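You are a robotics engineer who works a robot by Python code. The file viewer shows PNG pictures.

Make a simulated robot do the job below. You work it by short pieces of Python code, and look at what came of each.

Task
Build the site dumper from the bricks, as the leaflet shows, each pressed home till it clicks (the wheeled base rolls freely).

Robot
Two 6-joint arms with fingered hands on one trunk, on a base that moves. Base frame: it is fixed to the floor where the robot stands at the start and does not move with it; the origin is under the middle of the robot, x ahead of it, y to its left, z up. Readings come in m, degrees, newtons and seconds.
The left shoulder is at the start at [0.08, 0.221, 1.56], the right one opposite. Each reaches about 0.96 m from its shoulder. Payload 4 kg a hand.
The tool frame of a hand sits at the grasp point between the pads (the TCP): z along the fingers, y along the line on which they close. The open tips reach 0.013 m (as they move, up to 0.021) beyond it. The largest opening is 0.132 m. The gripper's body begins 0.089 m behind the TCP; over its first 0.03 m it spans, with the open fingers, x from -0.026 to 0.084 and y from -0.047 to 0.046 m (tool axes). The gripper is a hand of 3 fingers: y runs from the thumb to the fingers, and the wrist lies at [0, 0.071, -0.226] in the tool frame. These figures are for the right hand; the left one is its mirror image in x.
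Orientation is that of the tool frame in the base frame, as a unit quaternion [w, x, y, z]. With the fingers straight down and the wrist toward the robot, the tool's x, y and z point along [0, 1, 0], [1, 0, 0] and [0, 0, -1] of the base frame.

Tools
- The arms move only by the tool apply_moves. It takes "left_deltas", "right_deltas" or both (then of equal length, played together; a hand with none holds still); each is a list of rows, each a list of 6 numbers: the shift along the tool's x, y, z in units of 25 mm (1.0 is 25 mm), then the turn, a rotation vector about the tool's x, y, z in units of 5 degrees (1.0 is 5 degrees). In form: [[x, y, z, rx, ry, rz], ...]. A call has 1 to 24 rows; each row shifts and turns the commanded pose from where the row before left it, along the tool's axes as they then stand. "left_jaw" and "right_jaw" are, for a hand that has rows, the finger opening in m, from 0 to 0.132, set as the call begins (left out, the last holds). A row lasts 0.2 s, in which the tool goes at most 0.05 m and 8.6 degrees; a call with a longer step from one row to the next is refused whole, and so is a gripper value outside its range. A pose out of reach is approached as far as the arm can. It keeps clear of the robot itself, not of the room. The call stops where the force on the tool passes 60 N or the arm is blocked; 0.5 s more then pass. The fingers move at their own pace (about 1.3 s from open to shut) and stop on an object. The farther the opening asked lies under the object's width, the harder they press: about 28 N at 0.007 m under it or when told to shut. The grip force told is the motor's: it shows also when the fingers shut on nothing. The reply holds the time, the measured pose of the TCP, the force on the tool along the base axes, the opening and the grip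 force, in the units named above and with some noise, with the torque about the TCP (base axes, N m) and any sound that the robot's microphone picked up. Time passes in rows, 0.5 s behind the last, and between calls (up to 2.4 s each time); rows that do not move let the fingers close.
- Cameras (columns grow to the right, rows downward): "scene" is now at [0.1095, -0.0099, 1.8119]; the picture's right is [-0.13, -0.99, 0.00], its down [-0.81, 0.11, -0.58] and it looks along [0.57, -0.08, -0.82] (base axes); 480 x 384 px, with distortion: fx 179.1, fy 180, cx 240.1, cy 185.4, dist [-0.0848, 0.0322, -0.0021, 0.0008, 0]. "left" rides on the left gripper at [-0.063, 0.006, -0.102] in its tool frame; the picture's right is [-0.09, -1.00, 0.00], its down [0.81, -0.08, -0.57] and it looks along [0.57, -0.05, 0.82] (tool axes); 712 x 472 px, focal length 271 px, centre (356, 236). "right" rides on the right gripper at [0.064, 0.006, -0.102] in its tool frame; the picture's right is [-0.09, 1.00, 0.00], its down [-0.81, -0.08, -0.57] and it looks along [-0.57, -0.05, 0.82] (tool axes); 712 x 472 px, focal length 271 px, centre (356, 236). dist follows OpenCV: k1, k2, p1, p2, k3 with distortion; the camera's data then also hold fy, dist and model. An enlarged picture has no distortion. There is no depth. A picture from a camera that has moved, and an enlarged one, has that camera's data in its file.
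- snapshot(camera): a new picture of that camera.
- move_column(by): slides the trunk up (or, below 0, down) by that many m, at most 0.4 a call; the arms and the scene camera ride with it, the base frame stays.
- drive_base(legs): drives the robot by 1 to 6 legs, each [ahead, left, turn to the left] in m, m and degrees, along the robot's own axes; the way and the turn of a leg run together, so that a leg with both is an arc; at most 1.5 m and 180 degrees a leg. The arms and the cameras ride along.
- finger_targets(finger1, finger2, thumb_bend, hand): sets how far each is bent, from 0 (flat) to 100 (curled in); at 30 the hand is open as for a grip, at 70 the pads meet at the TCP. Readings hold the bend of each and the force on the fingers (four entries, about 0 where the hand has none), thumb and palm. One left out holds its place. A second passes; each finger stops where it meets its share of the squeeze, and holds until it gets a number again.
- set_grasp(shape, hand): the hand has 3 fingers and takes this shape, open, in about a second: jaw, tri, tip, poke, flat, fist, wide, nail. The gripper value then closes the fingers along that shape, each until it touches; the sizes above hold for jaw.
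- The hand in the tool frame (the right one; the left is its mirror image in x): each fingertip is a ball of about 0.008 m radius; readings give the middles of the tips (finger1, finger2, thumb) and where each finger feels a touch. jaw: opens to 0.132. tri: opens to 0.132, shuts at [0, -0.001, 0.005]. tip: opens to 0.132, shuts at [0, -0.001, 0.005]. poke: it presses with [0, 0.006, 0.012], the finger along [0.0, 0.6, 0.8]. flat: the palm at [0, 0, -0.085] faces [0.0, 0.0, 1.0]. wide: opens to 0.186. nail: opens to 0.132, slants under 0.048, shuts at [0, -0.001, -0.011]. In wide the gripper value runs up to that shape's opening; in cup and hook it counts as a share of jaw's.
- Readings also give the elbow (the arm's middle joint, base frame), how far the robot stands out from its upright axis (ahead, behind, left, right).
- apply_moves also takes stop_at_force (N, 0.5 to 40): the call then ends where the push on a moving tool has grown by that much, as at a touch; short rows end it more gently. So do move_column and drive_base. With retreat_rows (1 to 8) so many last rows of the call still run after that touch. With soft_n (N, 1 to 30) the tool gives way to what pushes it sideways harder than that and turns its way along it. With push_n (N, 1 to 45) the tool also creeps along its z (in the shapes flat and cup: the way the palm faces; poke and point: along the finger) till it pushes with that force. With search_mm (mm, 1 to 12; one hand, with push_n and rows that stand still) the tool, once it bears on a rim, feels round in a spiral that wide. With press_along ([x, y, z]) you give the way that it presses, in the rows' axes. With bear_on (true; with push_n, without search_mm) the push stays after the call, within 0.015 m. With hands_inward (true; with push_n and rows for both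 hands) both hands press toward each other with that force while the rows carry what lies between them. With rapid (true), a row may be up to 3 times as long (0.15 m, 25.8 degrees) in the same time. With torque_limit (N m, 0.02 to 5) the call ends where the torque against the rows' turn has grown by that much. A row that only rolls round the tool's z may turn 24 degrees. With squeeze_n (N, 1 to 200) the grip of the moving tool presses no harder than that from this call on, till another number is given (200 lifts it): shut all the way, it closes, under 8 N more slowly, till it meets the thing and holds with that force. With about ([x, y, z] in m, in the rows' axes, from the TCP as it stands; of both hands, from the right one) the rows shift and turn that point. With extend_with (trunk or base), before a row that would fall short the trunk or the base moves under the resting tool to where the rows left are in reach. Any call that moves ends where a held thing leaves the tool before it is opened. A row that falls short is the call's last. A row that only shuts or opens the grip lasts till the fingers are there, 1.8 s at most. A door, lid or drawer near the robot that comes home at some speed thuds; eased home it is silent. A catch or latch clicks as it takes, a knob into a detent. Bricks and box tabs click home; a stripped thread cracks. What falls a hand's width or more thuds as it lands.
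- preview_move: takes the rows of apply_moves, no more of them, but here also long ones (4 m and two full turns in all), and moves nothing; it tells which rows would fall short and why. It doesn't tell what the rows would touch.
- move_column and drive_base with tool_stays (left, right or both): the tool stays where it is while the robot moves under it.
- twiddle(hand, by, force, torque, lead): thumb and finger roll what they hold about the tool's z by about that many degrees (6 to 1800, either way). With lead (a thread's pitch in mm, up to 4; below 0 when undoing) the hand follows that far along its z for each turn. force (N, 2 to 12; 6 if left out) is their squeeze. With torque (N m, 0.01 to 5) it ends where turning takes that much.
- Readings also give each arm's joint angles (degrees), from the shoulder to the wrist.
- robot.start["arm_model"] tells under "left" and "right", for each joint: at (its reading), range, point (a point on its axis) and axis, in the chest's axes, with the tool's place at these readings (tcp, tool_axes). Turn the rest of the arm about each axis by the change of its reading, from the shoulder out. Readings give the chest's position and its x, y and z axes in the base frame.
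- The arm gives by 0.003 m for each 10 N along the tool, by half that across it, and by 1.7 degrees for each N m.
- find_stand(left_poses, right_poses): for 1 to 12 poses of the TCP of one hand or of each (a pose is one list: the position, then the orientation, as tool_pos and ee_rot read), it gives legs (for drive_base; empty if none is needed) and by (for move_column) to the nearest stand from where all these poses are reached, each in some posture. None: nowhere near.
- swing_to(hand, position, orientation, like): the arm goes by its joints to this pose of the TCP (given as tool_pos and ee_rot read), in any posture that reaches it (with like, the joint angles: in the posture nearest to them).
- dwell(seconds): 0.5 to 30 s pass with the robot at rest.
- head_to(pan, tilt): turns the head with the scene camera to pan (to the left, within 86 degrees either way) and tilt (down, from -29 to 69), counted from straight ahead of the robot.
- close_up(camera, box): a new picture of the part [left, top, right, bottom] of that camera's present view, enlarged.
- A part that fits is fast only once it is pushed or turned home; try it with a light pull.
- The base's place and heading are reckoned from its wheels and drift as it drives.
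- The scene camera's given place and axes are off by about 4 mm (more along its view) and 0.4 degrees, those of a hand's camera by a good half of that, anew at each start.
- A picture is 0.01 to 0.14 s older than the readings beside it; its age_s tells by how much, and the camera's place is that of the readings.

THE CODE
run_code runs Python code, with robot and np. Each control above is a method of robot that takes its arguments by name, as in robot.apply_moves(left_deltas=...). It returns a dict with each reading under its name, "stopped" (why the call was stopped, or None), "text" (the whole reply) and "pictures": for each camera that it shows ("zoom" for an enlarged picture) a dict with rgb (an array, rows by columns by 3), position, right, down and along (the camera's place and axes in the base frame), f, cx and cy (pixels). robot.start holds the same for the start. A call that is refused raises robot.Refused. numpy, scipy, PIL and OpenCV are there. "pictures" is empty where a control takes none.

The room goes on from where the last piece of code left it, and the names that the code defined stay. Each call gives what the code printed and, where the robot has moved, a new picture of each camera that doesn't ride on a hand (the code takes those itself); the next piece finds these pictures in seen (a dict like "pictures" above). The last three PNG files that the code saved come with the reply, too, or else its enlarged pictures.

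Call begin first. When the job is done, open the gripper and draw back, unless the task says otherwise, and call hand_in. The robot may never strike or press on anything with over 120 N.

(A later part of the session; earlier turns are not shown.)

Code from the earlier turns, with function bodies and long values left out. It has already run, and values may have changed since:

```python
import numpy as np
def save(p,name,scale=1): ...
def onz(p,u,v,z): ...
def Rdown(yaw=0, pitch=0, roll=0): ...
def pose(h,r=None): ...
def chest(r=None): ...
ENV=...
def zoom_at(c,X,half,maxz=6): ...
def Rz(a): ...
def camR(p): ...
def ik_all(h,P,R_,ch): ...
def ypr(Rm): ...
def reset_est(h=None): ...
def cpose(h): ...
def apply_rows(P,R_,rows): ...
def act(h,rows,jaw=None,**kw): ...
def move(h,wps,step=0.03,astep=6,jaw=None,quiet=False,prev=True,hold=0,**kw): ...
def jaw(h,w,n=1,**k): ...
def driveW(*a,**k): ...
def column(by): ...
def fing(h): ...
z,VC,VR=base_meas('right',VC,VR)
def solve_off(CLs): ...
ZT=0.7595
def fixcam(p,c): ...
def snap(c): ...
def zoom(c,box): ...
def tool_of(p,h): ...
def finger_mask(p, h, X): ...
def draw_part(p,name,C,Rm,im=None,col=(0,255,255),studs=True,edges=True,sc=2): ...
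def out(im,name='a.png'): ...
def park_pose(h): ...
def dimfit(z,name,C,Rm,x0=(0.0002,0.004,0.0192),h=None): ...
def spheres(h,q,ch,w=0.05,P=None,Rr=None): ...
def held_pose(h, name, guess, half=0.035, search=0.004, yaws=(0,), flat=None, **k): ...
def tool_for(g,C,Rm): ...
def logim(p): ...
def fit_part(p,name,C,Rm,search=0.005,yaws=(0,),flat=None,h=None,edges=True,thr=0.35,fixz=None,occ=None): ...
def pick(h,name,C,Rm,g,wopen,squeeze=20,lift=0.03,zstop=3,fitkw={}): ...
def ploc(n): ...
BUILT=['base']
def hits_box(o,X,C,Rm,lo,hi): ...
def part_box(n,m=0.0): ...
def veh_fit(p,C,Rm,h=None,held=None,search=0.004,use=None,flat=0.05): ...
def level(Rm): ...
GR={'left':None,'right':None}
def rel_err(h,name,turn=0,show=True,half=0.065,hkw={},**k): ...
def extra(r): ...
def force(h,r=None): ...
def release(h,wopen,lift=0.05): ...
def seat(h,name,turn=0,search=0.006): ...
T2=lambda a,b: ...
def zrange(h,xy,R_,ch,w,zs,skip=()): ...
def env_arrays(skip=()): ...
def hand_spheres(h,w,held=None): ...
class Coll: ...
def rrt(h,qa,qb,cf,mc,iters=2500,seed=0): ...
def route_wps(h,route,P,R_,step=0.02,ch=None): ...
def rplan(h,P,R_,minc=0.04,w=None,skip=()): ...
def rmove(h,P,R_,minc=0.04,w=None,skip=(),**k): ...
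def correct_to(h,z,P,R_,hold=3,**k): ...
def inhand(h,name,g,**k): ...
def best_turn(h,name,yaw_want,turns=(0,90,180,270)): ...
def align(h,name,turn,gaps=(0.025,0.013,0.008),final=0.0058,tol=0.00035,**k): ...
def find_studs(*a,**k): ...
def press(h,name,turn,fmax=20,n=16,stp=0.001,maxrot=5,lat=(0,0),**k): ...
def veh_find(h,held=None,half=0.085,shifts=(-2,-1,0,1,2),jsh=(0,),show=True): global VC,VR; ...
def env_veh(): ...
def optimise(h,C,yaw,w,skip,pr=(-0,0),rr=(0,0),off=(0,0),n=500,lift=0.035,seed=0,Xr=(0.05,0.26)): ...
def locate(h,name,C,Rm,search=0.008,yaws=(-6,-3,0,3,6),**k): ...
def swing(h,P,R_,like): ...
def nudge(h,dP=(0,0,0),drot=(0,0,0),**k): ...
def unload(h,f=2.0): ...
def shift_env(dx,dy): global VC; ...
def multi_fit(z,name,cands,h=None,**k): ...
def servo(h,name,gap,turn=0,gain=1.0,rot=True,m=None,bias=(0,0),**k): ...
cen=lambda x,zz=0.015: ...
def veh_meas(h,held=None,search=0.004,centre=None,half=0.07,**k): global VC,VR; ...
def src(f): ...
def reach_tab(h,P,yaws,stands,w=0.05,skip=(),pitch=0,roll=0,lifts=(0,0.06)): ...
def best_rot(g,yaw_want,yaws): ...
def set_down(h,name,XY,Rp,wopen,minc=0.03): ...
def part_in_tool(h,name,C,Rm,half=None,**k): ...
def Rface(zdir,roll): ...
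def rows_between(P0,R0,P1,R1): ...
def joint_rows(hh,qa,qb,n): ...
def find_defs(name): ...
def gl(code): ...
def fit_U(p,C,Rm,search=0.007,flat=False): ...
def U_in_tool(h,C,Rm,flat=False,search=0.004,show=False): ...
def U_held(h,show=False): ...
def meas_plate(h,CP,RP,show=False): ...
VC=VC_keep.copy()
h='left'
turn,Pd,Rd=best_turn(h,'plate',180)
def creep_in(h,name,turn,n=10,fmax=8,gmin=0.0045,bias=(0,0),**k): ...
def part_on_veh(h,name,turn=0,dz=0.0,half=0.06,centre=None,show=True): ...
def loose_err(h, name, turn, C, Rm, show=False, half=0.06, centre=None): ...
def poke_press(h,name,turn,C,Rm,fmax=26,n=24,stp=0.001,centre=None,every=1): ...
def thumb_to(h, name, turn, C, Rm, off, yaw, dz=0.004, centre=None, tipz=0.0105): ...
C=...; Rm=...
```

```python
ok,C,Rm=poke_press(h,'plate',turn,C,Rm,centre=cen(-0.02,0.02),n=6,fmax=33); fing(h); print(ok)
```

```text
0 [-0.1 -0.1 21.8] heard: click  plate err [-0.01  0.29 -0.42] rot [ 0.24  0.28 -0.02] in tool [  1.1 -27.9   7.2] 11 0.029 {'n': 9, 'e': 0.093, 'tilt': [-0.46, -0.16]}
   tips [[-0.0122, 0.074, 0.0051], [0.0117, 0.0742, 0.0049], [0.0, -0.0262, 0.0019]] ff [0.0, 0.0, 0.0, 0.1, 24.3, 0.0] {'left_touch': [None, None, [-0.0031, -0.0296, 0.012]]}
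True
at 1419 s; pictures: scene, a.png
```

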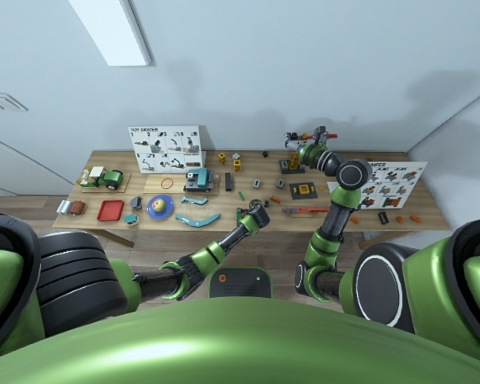

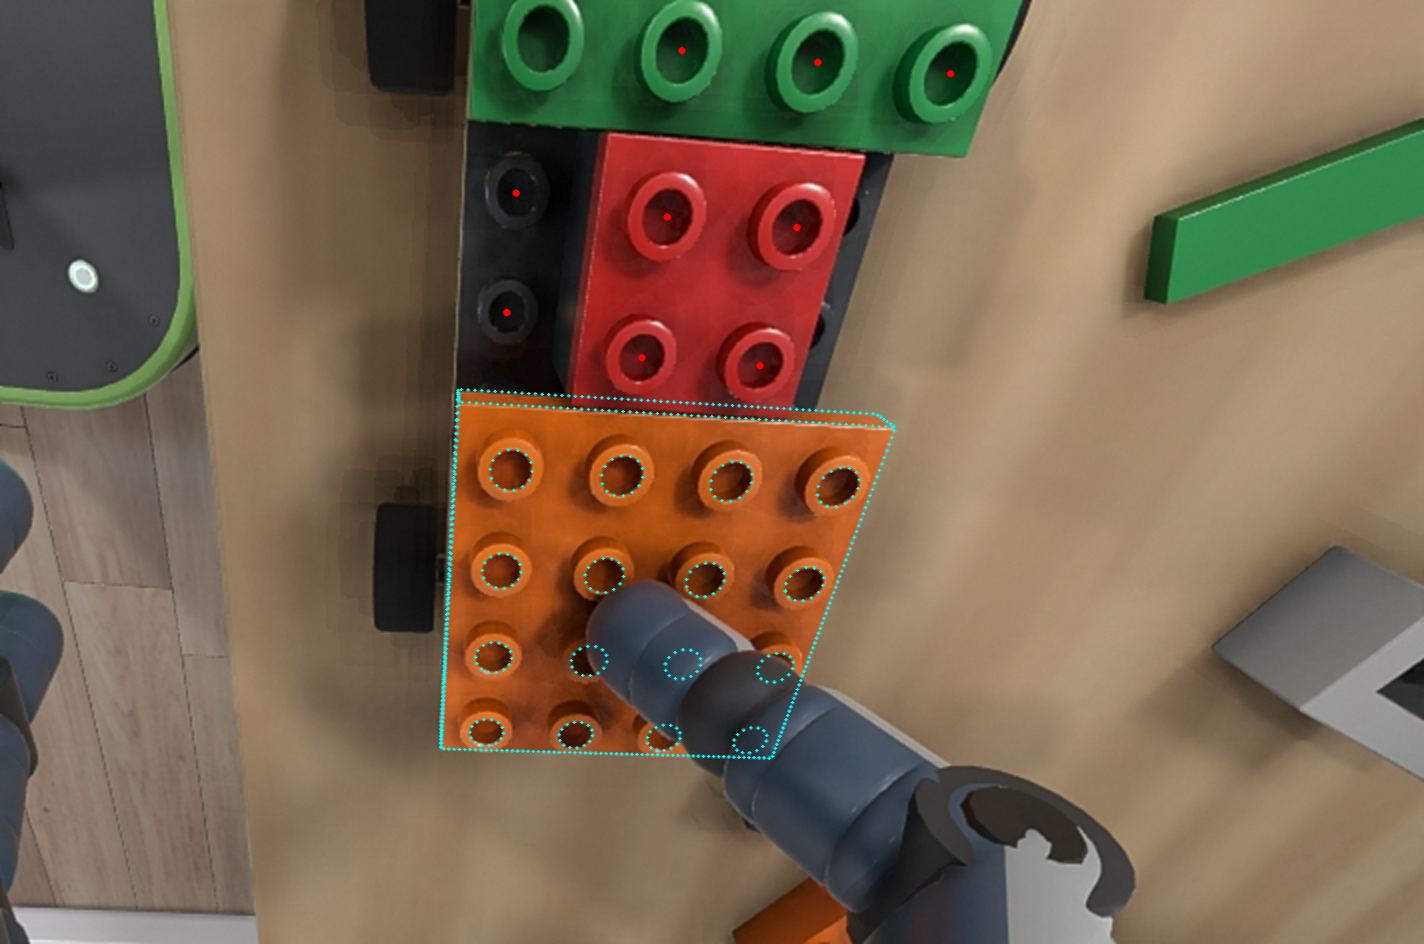

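```python
r=nudge(h,(0,0,0.014),step=0.003,hold=0); r=nudge(h,(0,0,0.04),step=0.01,hold=1); r=jaw(h,0.08,n=3)
BUILT.append('plate'); z=veh_find(h)
e,er,C,Rm=loose_err(h,'plate',turn,VC+VR@ploc('plate'),VR@Rz(turn),centre=cen(-0.02,0.02))
zs=zoom_at('scene',np.array([0.46,-0.66,0.77]),0.12); save(zs,'z.png',1.5)
print(ENV['o14'],ENV['cw1'],ENV['gb2'],ENV['jib2'])
```

```text
hypotheses [(0, 0, 24), (1, 0, 20), (-1, 0, 16), (-2, 0, 12), (2, 0, 12)]
vehicle [ 0.3748 -0.5049  0.7957] [ -0.23  -0.09 -88.22] {'n': 24, 'e': 0.061}
plate err [ 0.05  0.06 -0.04] rot [-0.03  0.09 -0.12] in tool [  2.2 -29.   50.2] 16 0.012 {'n': 25, 'e': 0.067, 'tilt': [-0.24, -0.11]}
(array([ 0.47  , -0.68  ,  0.7615]), array([0.032 , 0.008 , 0.0215]), array([[-0.5299,  0.848 ,  0.    ],
       [-0.848 , -0.5299, -0.    ],
       [-0.    ,  0.    ,  1.    ]])) (array([ 0.443, -0.628,  0.761]), array([0.018, 0.012, 0.021]), array([[ 0.9848,  0.1736,  0.    ],
       [-0.1736,  0.9848, -0.    ],
       [-0.    ,  0.    ,  1.    ]])) (array([ 0.577, -0.726,  0.763]), array([0.028, 0.018, 0.023]), array([[ 0.9063,  0.4226,  0.    ],
       [-0.4226,  0.9063, -0.    ],
       [-0.    ,  0.    ,  1.    ]])) (array([ 0.385, -0.86 ,  0.785]), array([0.03 , 0.155, 0.045]), array([[1., 0., 0.],
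       [0., 1., 0.],
       [0., 0., 1.]]))
at 1423 s; pictures: scene, a.png, z.png
```

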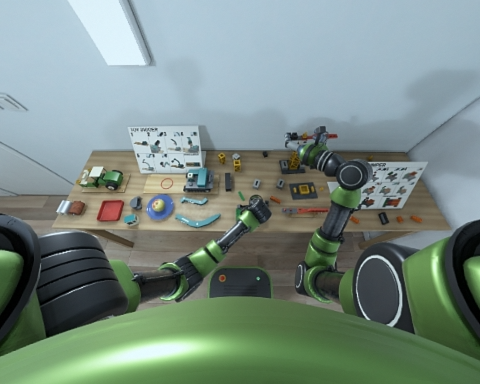

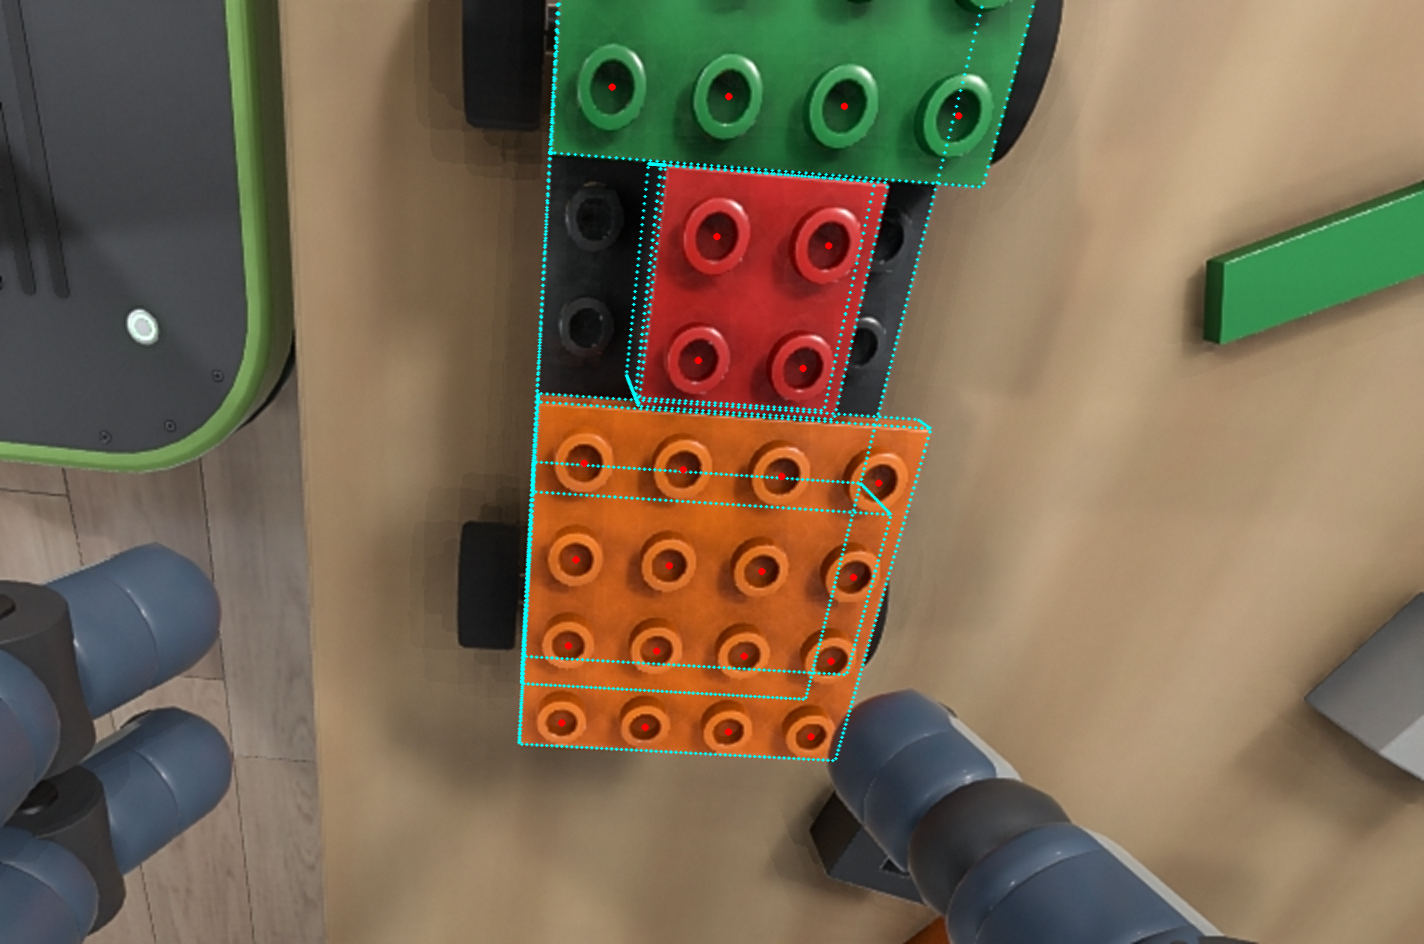

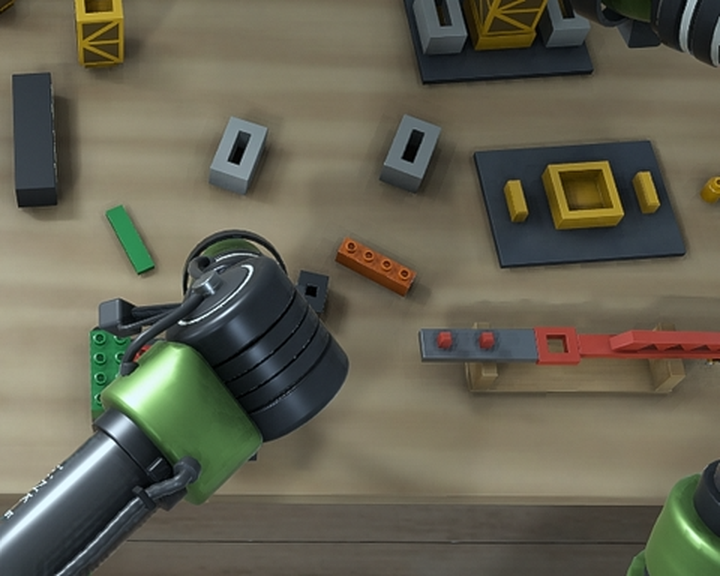

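```python
o14=np.array([0.47,-0.68,0.7831]); VSK=tuple(k for k in ENV if k.startswith('v'))
sts=[tuple(chest()[0].round(3)),(-0.05,-0.60,1.49),(-0.02,-0.52,1.49)]
for hh in ('left','right'):
    reach_tab(hh,o14-[0,0,0.003],(148,-32),sts,w=0.032,skip=('o14','table'))
    reach_tab(hh,VC+VR@ploc('o14')-[0,0,0.003],(90,-90),sts,w=0.032,skip=VSK)
```

```text
left (np.float64(-0.078), np.float64(-0.466), np.float64(1.491)) 148:m-99 e0 c0.000 | -32:m-99 e0 c0.000
left (-0.05, -0.6, 1.49) 148:m-4 e54 c0.004 | -32:m-99 e0 c0.000
left (-0.02, -0.52, 1.49) 148:m9 e44 c0.004 | -32:m-99 e0 c0.000
left (np.float64(-0.078), np.float64(-0.466), np.float64(1.491)) 90:m37 e78 c0.066 | -90:m-1 e57 c0.066
left (-0.05, -0.6, 1.49) 90:m25 e91 c0.066 | -90:m0 e82 c0.066
left (-0.02, -0.52, 1.49) 90:m33 e91 c0.066 | -90:m-5 e77 c0.066
right (np.float64(-0.078), np.float64(-0.466), np.float64(1.491)) 148:m39 e67 c0.004 | -32:m-99 e0 c0.000
right (-0.05, -0.6, 1.49) 148:m48 e65 c0.004 | -32:m6 e33 c0.014
right (-0.02, -0.52, 1.49) 148:m48 e76 c0.004 | -32:m-1 e51 c0.014
right (np.float64(-0.078), np.float64(-0.466), np.float64(1.491)) 90:m0 e72 c0.066 | -90:m29 e84 c0.066
right (-0.05, -0.6, 1.49) 90:m-3 e55 c0.066 | -90:m40 e79 c0.066
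right (-0.02, -0.52, 1.49) 90:m-6 e75 c0.066 | -90:m35 e91 c0.066
at 1423 s; pictures: none, as the robot has not moved
```

```python
r=rmove('left',*park_pose('left'),minc=0.035,stop_at_force=6)
zs=zoom_at('scene',np.array([0.46,-0.66,0.77]),0.10); save(zs,'z.png',2)
cf=Coll('right',0.03,('o14','table'))
for off in (0,0.004,0.008,-0.004):
  for pit in (0,-5,5):
    Rg=Rdown(148,pit); q=ik_all('right',o14-[0,0,0.003]+Rg[:,0]*off,Rg,chest()); print(off,pit,q.round(),cf(q,True))
```

```text
route 2 min clearance 0.035 []
t=1450.4 stop=None
 left P=[ 0.4784 -0.2581  1.2853] F=[ 0.5 -0.3  0.8] M=[-0.01 -0.01  0.  ] w=0.0805 g=0.0 q=[14.3, -0.4, 0.0, 143.2, 55.1, -85.6, 69.4]
0 0 [  -6.    8.    0.   67.  -33.  -47. -126.] (0.004, 'cw1', 'tip', 0.292, 0.268)
0 -5 [  -8.    6.    0.   69.  -40.  -45. -119.] (0.003, 'cw1', 'tip', 0.292, 0.251)
0 5 [  -5.   11.    0.   65.  -26.  -50. -131.] (0.005, 'cw1', 'tip', 0.292, 0.285)
0.004 0 [  -6.    8.    0.   68.  -32.  -47. -126.] (0.008, 'cw1', 'tip', 0.292, 0.266)
0.004 -5 [  -8.    6.    0.   69.  -39.  -45. -120.] (0.006, 'cw1', 'tip', 0.292, 0.249)
0.004 5 [  -4.   11.    0.   65.  -26.  -50. -132.] (0.008, 'cw1', 'tip', 0.292, 0.283)
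0.008 0 [  -5.    8.    0.   68.  -32.  -47. -127.] (0.011, 'cw1', 'tip', 0.292, 0.264)
0.008 -5 [  -7.    5.    0.   70.  -39.  -44. -120.] (0.01, 'cw1', 'tip', 0.292, 0.247)
0.008 5 [  -4.   10.    0.   66.  -26.  -49. -132.] (0.012, 'cw1', 'tip', 0.292, 0.281)
-0.004 0 [  -7.    9.    0.   67.  -33.  -47. -125.] (0.001, 'cw1', 'tip', 0.292, 0.27)
-0.004 -5 [  -9.    7.    0.   68.  -40.  -45. -119.] (-0.0, 'cw1', 'tip', 0.292, 0.254)
-0.004 5 [  -5.   11.    0.   64.  -27.  -50. -130.] (0.001, 'cw1', 'tip', 0.292, 0.287)
at 1450 s; pictures: scene, z.png
```

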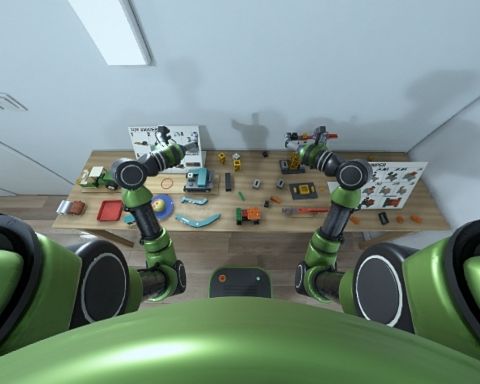

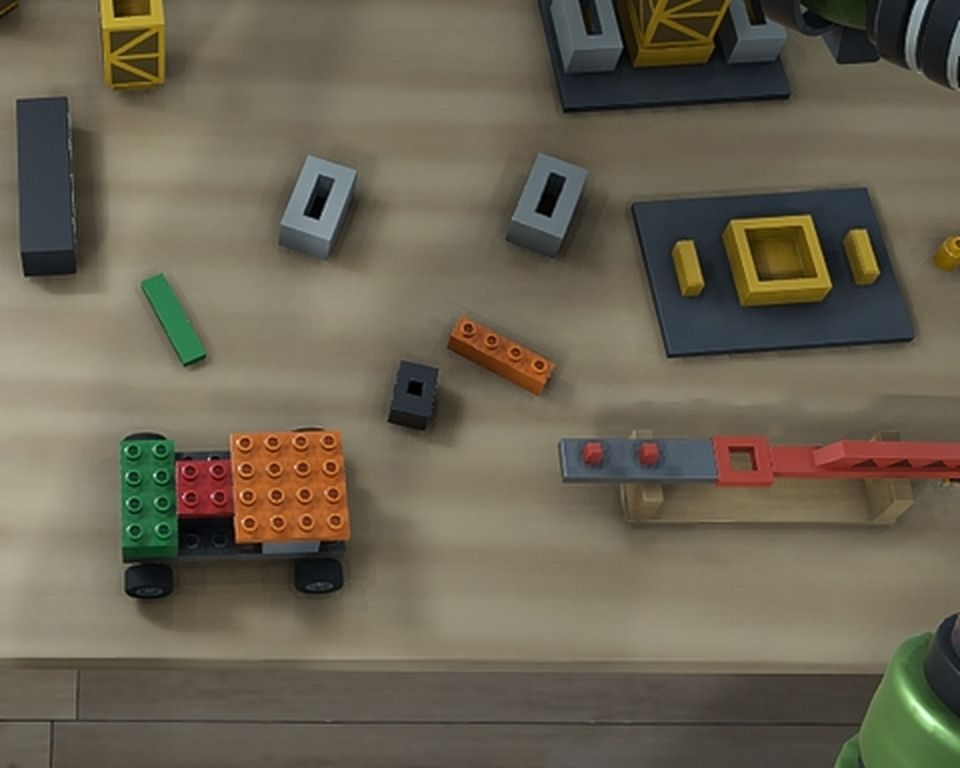

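```python
h='right'; Rg=Rdown(148)
r=rmove(h,o14+[0,0,0.05],Rg,minc=0.03,jaw=0.028,stop_at_force=5,hold=3)
C14,R14=locate(h,'o14',o14,Rz(-122+90))
zh=zoom_at(h,(o14+ENV['cw1'][0])/2+[0,0,0.005],0.05); save(zh,'zh.png',1.5)
```

```text
route 2 min clearance 0.030 []
t=1475.5 stop=None
 right P=[ 0.4717 -0.6826  0.8339] F=[ 0.1  0.6 -0.1] M=[-0.01  0.01 -0.01] w=0.0279 g=0.0 q=[-6.0, 5.4, 0.0, 80.7, -28.1, -55.7, -133.0]
o14 [ 0.4689 -0.6872  0.7827] [ -0.02  -0.17 -31.12] {'n': 3, 'es': 0.005, 'ee': 0.032, 'gap': -0.04}
at 1476 s; pictures: scene, a.png, zh.png
```

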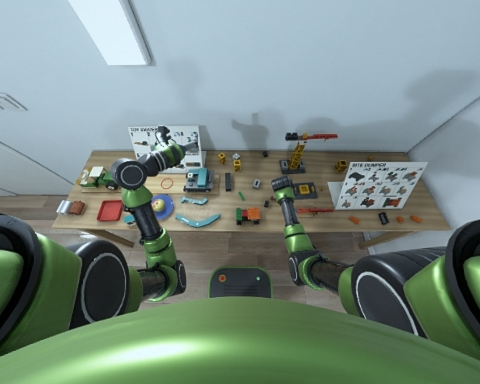

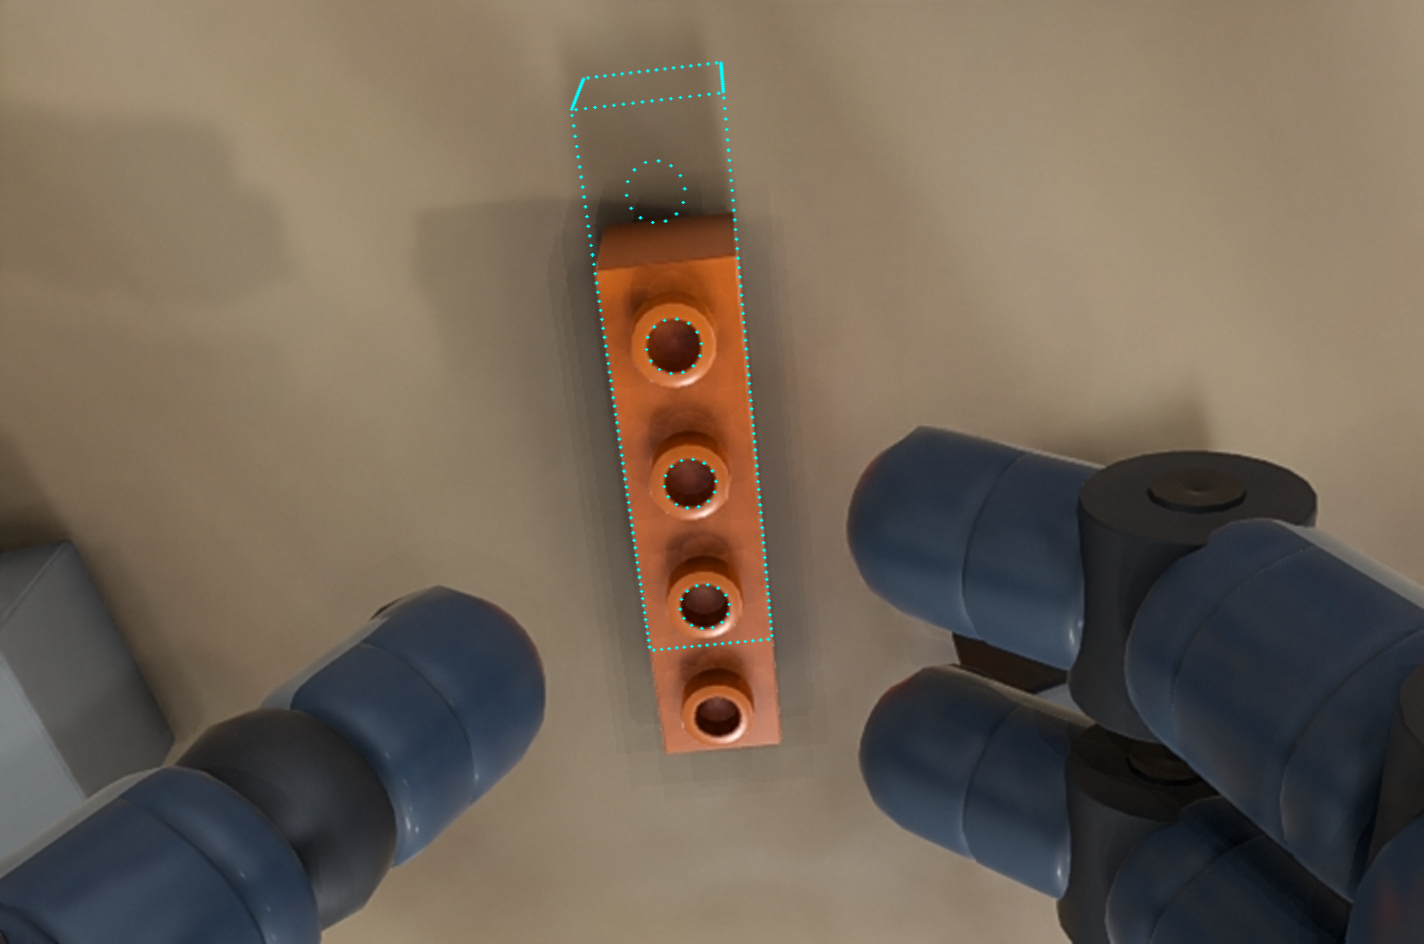

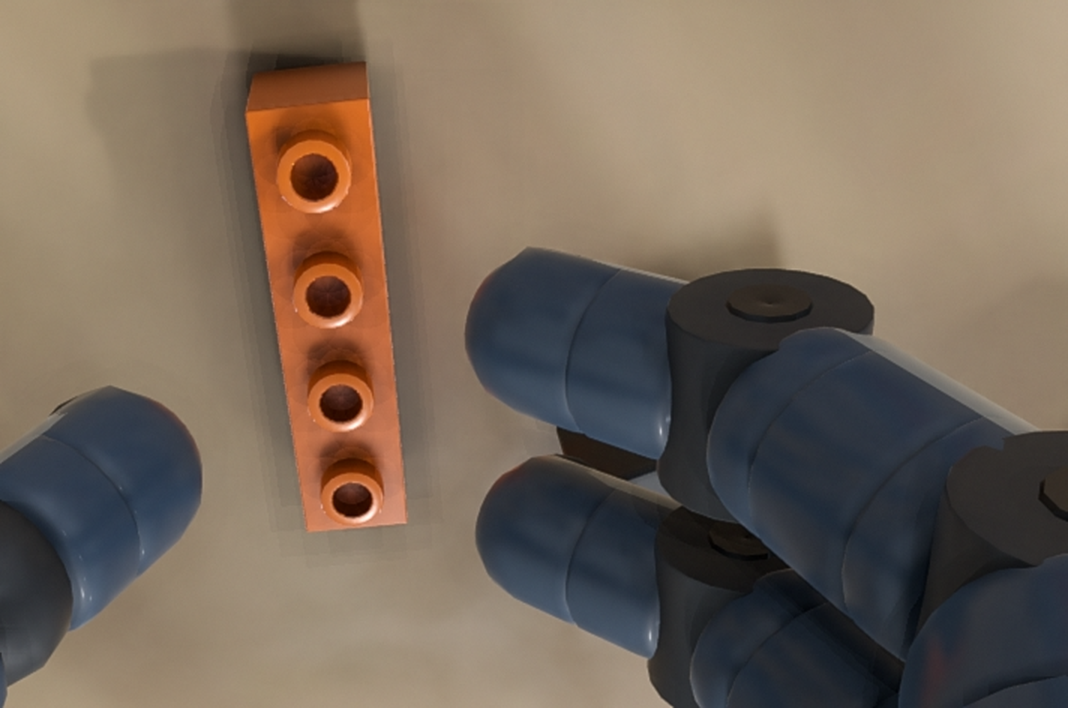

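```python
z=zoom_at(h,o14,0.055)
C14,R14,info=multi_fit(z,'o14',[(C14+R14[:,1]*0.016*k,R14) for k in (-1,0,1)],h=h,flat=0.3,search=0.003); R14=level(R14)
out(draw_part(z,'o14',C14,R14))
s1=onz(zs,468/2,328/2,0.783); s4=onz(zs,539/2,365/2,0.783); print('scene o14',(s1+s4)/2); dlt=C14-(s1+s4)/2; dlt[2]=0
cwc=np.array([onz(zs,u/2,v/2,0.781) for u,v in ((401,361),(439,367),(429,415),(390,408))])+dlt; print(cwc)
print('cw in brick frame',((cwc-C14)@R14*1000).round(1))
print(((onz(zh,557/1.5,455/1.5,ZT)-C14)@R14*1000),((onz(zh,628/1.5,479/1.5,0.781)-C14)@R14*1000))
```

```text
[ 0.4773 -0.6733  0.7822] [  0.27  -0.21 -31.07] {'n': 4, 'es': 0.006, 'ee': 0.06, 'gap': -0.02}
[ 0.4689 -0.6872  0.7826] [  0.04  -0.13 -31.05] {'n': 3, 'es': 0.004, 'ee': 0.033, 'gap': -0.05}
[ 0.4607 -0.7009  0.7826] [  0.11  -0.09 -31.03] {'n': 2, 'es': 0.004, 'ee': 0.033, 'gap': -0.05}
scene o14 [ 0.4759 -0.6787  0.783 ]
[[ 0.4687 -0.6099  0.781 ]
 [ 0.4645 -0.6329  0.781 ]
 [ 0.4327 -0.624   0.781 ]
 [ 0.4375 -0.6008  0.781 ]]
cw in brick frame [[-40.1  50.   -1.2]
 [-31.8  28.1  -1.2]
 [-63.6  19.2  -1.2]
 [-71.5  41.6  -1.2]]
[-33.3573  33.3308 -22.7314] [-40.7162  25.5736  -1.2314]
at 1476 s; pictures: a.png
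```

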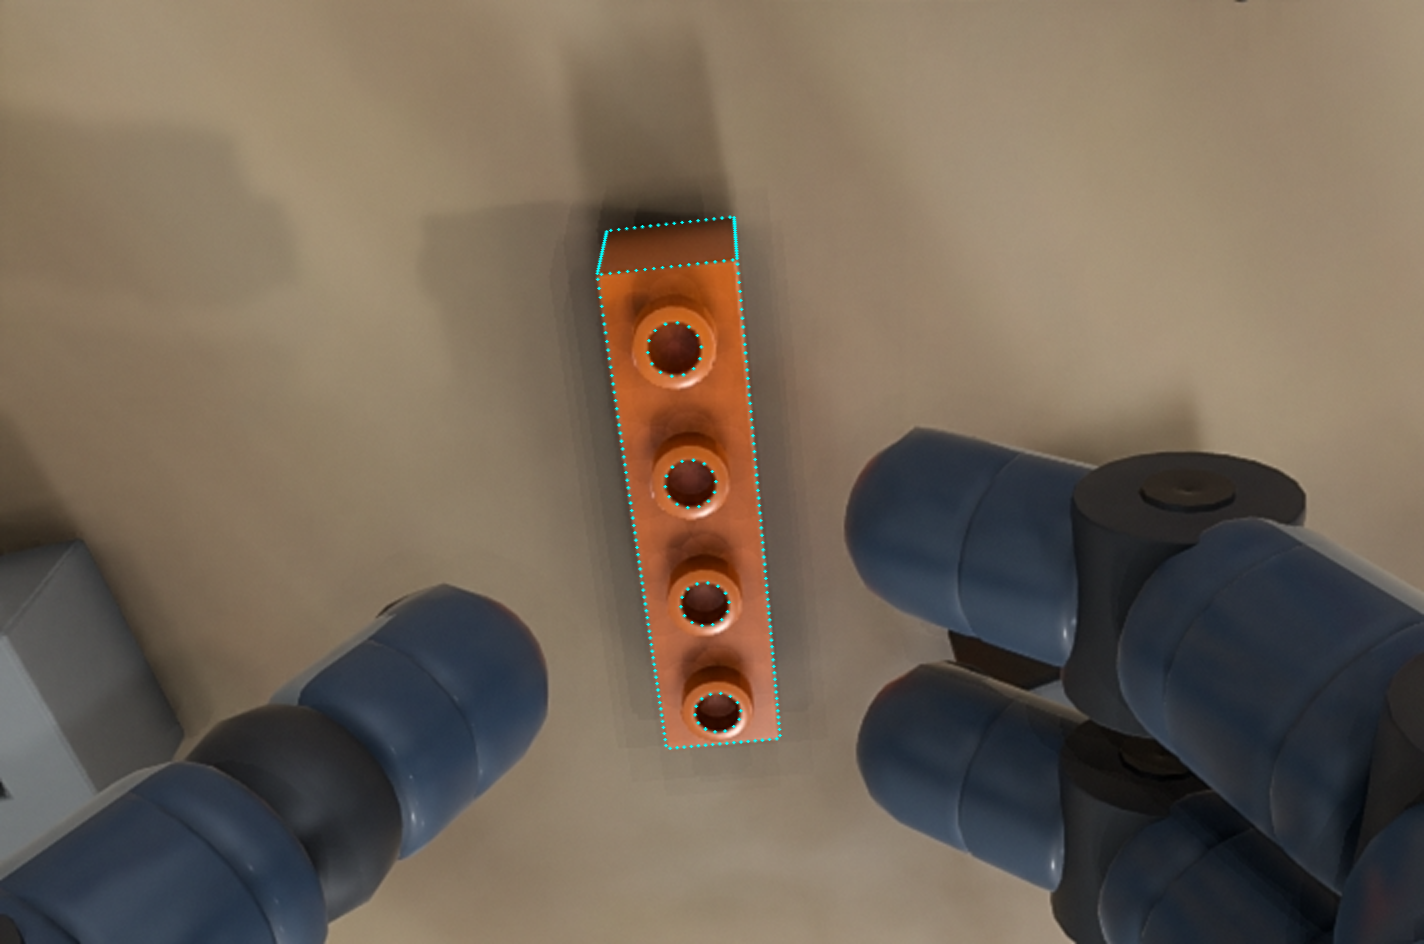

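```python
g=(np.array([-0.0015,-0.0005,-0.0035]),Rdown(ypr(R14)[2]+180).T@R14)
g2=pick(h,'o14',C14,R14,g,0.028,squeeze=24,lift=0.04)
GR[h]=('o14',g2); ENV.pop('o14')
```

```text
pick corr [ -0.9842  -0.5941 -25.3099] [ 0.1308 -0.0813  0.136 ] {'n': 4, 'es': 0.009, 'ee': 0.06, 'gap': 0.02}
t=1480.2 stop=None
 right P=[ 0.4772 -0.6752  0.7815] F=[-0.6  0.1 -0.6] M=[-0.01 -0.01  0.02] w=0.0279 g=0.1 q=[-6.8, 8.4, 0.0, 67.7, -32.3, -46.8, -126.5]
t=1481.7 stop=None
 right P=[ 0.4773 -0.675   0.7814] F=[-0.5  0.3  0.2] M=[-0.03  0.01 -0.02] w=0.0129 g=24.1 q=[-6.8, 8.5, 0.0, 67.7, -32.3, -46.8, -126.5]
   tips [[0.012, 0.0143, 0.0056], [-0.012, 0.0141, 0.0051], [-0.0001, -0.0116, 0.0038]] ff [11.8, 11.7, 0.0, 0.1, 23.6, 0.0] {'right_touch': [[0.0107, 0.0096, 0.0049], [-0.0117, 0.009, 0.0042], [-0.0001, -0.0076, 0.0031]]}
in hand [-0.542   2.1064 -3.9631] rot dev [ 4.9962 -0.     -0.2346] {'n': 4, 'es': 0.007, 'ee': 0.081, 'gap': 0.13} w 0.0129 23.9
at 1484 s; pictures: scene, a.png
```

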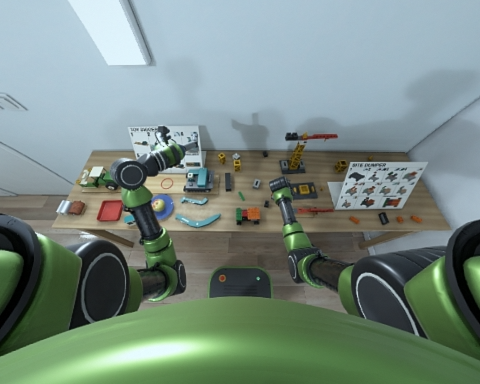

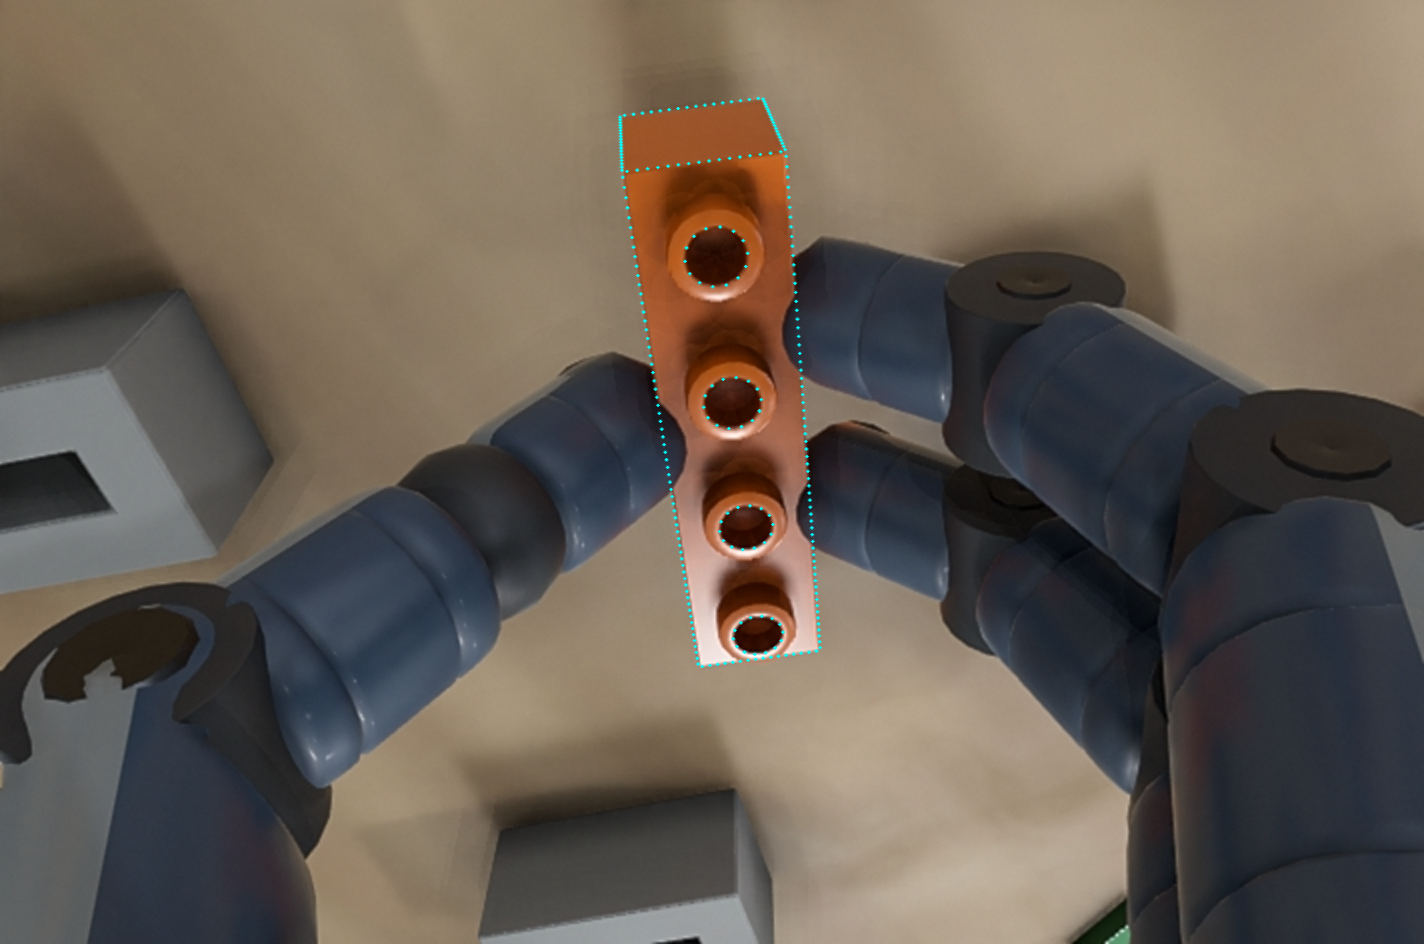

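```python
turn,Pd,Rd=best_turn(h,'o14',-90,turns=(0,180)); print(turn,Pd)
nudge(h,(0,0,0.03),step=0.01)
r=rmove(h,Pd+[0,0,0.045],Rd,minc=0.03,stop_at_force=6,hold=3)
g2,z,C,Rm=inhand(h,'o14',GR[h][1]); GR[h]=('o14',g2)
z=veh_find(h,GR[h],jsh=(-1,0,1),shifts=(-1,0,1))
```

```text
180 [ 0.3758 -0.5111  0.8364]
route 3 min clearance 0.028 [[0.416, -0.523, 0.883]]
t=1505.0 stop=None
 right P=[ 0.3762 -0.5091  0.8816] F=[-0.3  0.3  0.9] M=[ 0.01 -0.02  0.01] w=0.0123 g=24.0 q=[-18.7, 2.0, 0.0, 93.5, 33.6, -85.1, 106.8]
in hand [-0.86 -0.82 -3.18] world [ 0.3733 -0.508   0.8842] [-0.15  7.1  91.8 ] {'n': 4, 'es': 0.009, 'ee': 0.079, 'gap': -0.0} w 0.0123 24.0
hypotheses [(0, 0, 15), (0, 1, 13), (1, 0, 11), (-1, 0, 9), (0, -1, 9), (1, 1, 9), (-1, 1, 7), (-1, -1, 6), (1, -1, 6)]
vehicle [ 0.3734 -0.5045  0.7957] [  0.21   0.22 -88.04] {'n': 15, 'e': 0.052}
at 1505 s; pictures: scene, a.png
```

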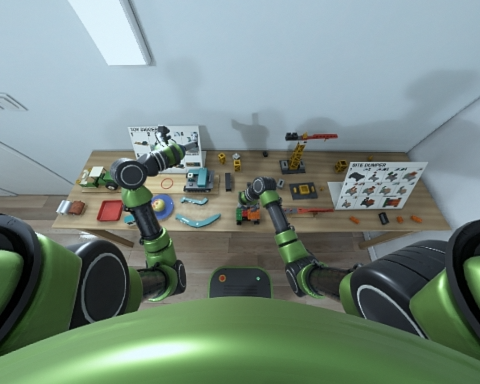

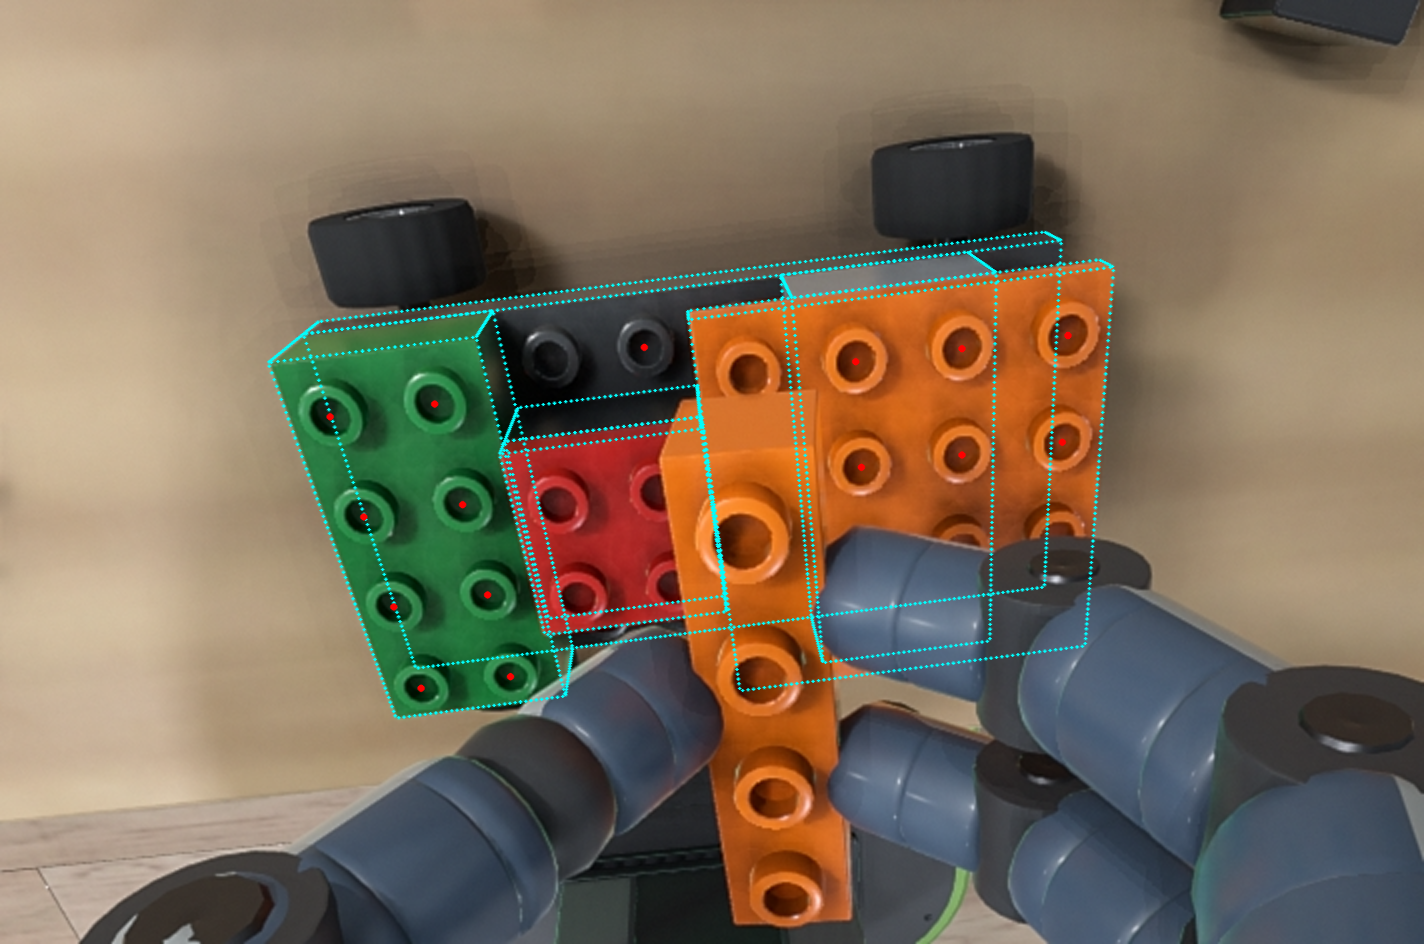

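```python
kw=dict(centre=cen(0.0,0.024),half=0.07)
m=align(h,'o14',turn,**kw); fing(h); print(GR[h][1][0]*1000, ypr(pose(h)[1]))
```

```text
err i,j,gap [-1.82  0.02 43.73] rot [-0.06 -7.27 -0.1 ] held {'n': 4, 'es': 0.008, 'ee': 0.087, 'gap': 0.0} veh {'n': 16, 'e': 0.061, 'tilt': [0.22, 0.2]}
err i,j,gap [ 1.5   0.39 24.95] rot [ 0.12 -0.21 -0.1 ] held {'n': 4, 'es': 0.008, 'ee': 0.079, 'gap': -0.0} veh {'n': 16, 'e': 0.098, 'tilt': [0.13, 0.1]}
err i,j,gap [ 0.91 -0.44 12.84] rot [-0.42  0.07 -0.26] held {'n': 4, 'es': 0.017, 'ee': 0.066, 'gap': -0.02} veh {'n': 13, 'e': 0.088, 'tilt': [0.17, 0.23]}
err i,j,gap [-0.7  -0.47  8.29] rot [-0.2   0.02 -0.22] held {'n': 4, 'es': 0.012, 'ee': 0.062, 'gap': -0.01} veh {'n': 12, 'e': 0.093, 'tilt': [0.07, 0.27]}
err i,j,gap [-0.32 -0.78  6.03] rot [-0.18  0.62 -0.2 ] held {'n': 4, 'es': 0.01, 'ee': 0.076, 'gap': -0.02} veh {'n': 12, 'e': 0.104, 'tilt': [-0.08, 0.27]}
err i,j,gap [0.51 0.03 5.26] rot [-0.14  1.87 -0.46] held {'n': 4, 'es': 0.009, 'ee': 0.061, 'gap': -0.02} veh {'n': 11, 'e': 0.096, 'tilt': [-0.05, -0.09]}
err i,j,gap [-0.27  0.13  6.15] rot [0.3  0.1  0.15] held {'n': 4, 'es': 0.006, 'ee': 0.06, 'gap': -0.02} veh {'n': 12, 'e': 0.116, 'tilt': [-0.06, 0.04]}
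   tips [[0.0128, 0.0135, 0.0042], [-0.0114, 0.0133, 0.004], [-0.0003, -0.0142, 0.0035]] ff [10.8, 12.3, 0.0, 0.0, 23.1, 0.1] {'right_touch': [[0.0114, 0.0084, 0.0041], [-0.0107, 0.0079, 0.004], [0.0, -0.0083, 0.0042]]}
[-0.7584  0.0018 -3.2316] [-179.18   -0.4     2.45]
at 1513 s; pictures: scene, a.png
```

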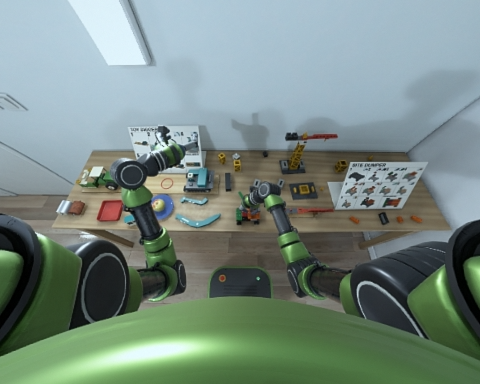

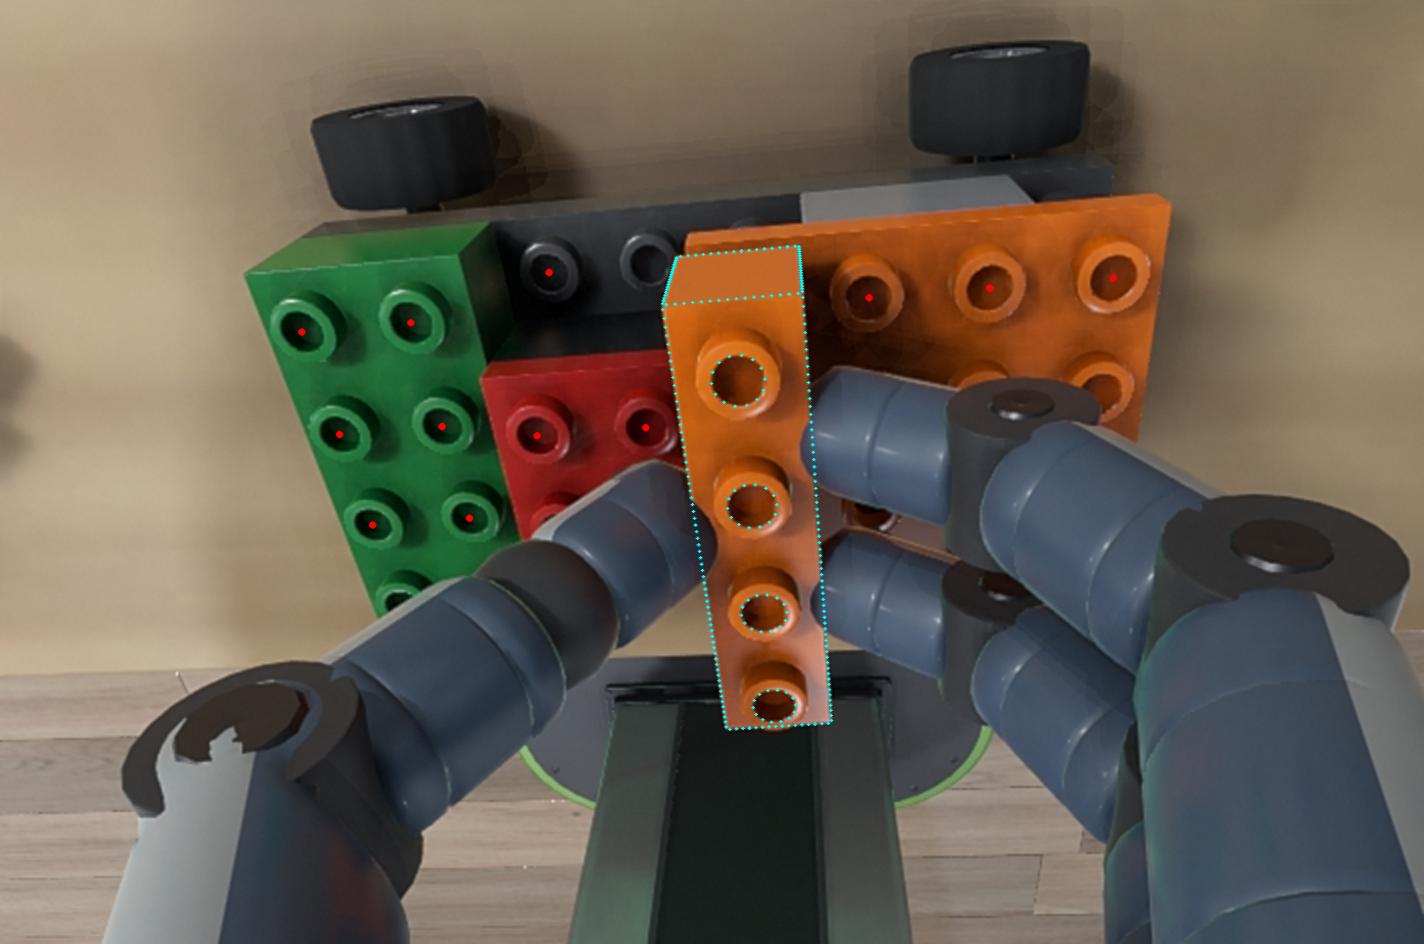

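```python
ok=press(h,'o14',turn,fmax=16,n=14,**kw); print(ok,GR[h][1][0]*1000); fing(h)
```

```text
0 [ 0.1 -0.   0.5]   err i,j,gap [-0.57  0.92  4.42] rot [0.28 0.15 0.17] held {'n': 4, 'es': 0.014, 'ee': 0.073, 'gap': -0.03} veh {'n': 12, 'e': 0.125, 'tilt': [-0.2, 0.16]}
1 [ 0.5 -0.1  0.9]   err i,j,gap [-0.18  0.67  3.37] rot [-0.74  0.49  0.02] held {'n': 4, 'es': 0.01, 'ee': 0.07, 'gap': -0.03} veh {'n': 11, 'e': 0.092, 'tilt': [-0.07, -0.14]}
2 [-0.3  0.   1.5]   err i,j,gap [-0.22  0.67  3.41] rot [-0.78  0.45  0.01] held {'n': 4, 'es': 0.008, 'ee': 0.063, 'gap': -0.03} veh {'n': 11, 'e': 0.097, 'tilt': [-0.06, -0.12]}
3 [-0.3  0.2  4.3]   err i,j,gap [-0.19  0.76  3.5 ] rot [-0.65  0.55  0.  ] held {'n': 4, 'es': 0.005, 'ee': 0.061, 'gap': -0.02} veh {'n': 11, 'e': 0.095, 'tilt': [-0.12, -0.11]}
4 [-0.9  0.4  7.7]   err i,j,gap [-0.19  0.66  3.38] rot [-0.75  0.7   0.01] held {'n': 4, 'es': 0.012, 'ee': 0.065, 'gap': -0.03} veh {'n': 11, 'e': 0.107, 'tilt': [-0.18, -0.04]}
5 [-0.8  0.1  8.2]   err i,j,gap [-0.18  0.76  3.49] rot [-0.67  0.75  0.04] held {'n': 4, 'es': 0.01, 'ee': 0.069, 'gap': -0.01} veh {'n': 11, 'e': 0.098, 'tilt': [-0.2, 0.0]}
6 [-3.7  0.  11.3]   err i,j,gap [-0.24  0.78  3.4 ] rot [-0.64  1.    0.02] held {'n': 4, 'es': 0.011, 'ee': 0.079, 'gap': -0.01} veh {'n': 11, 'e': 0.104, 'tilt': [-0.26, 0.0]}
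7 [-2.8  0.5 11.4]   err i,j,gap [-0.27  0.85  3.56] rot [-0.7   0.73  0.09] held {'n': 4, 'es': 0.01, 'ee': 0.067, 'gap': -0.02} veh {'n': 12, 'e': 0.133, 'tilt': [-0.15, 0.23]}
8 [-2.9 -0.3 13.4]   err i,j,gap [-0.18  0.88  3.52] rot [-0.65  1.11 -0.  ] held {'n': 4, 'es': 0.007, 'ee': 0.067, 'gap': -0.01} veh {'n': 11, 'e': 0.103, 'tilt': [-0.24, -0.05]}
9 [-0.8 -0.4 16. ]   err i,j,gap [-0.2   0.89  3.5 ] rot [-0.68  1.07  0.02] held {'n': 4, 'es': 0.008, 'ee': 0.071, 'gap': -0.02} veh {'n': 11, 'e': 0.098, 'tilt': [-0.23, 0.0]}
10 [-0.9  0.3 16.4]   err i,j,gap [-0.19  0.81  3.4 ] rot [-0.77  1.    0.01] held {'n': 4, 'es': 0.008, 'ee': 0.064, 'gap': -0.03} veh {'n': 11, 'e': 0.106, 'tilt': [-0.21, -0.05]}
False [-0.7004  0.2489 -4.5324]
   tips [[0.0128, 0.0135, 0.0042], [-0.0114, 0.0133, 0.004], [-0.0004, -0.013, 0.0031]] ff [12.5, 14.3, 0.1, 0.0, 27.1, 0.0] {'right_touch': [[0.0121, 0.008, 0.0036], [-0.0108, 0.008, 0.0043], [0.0005, -0.0075, 0.0039]]}
at 1521 s; pictures: scene, a.png
```

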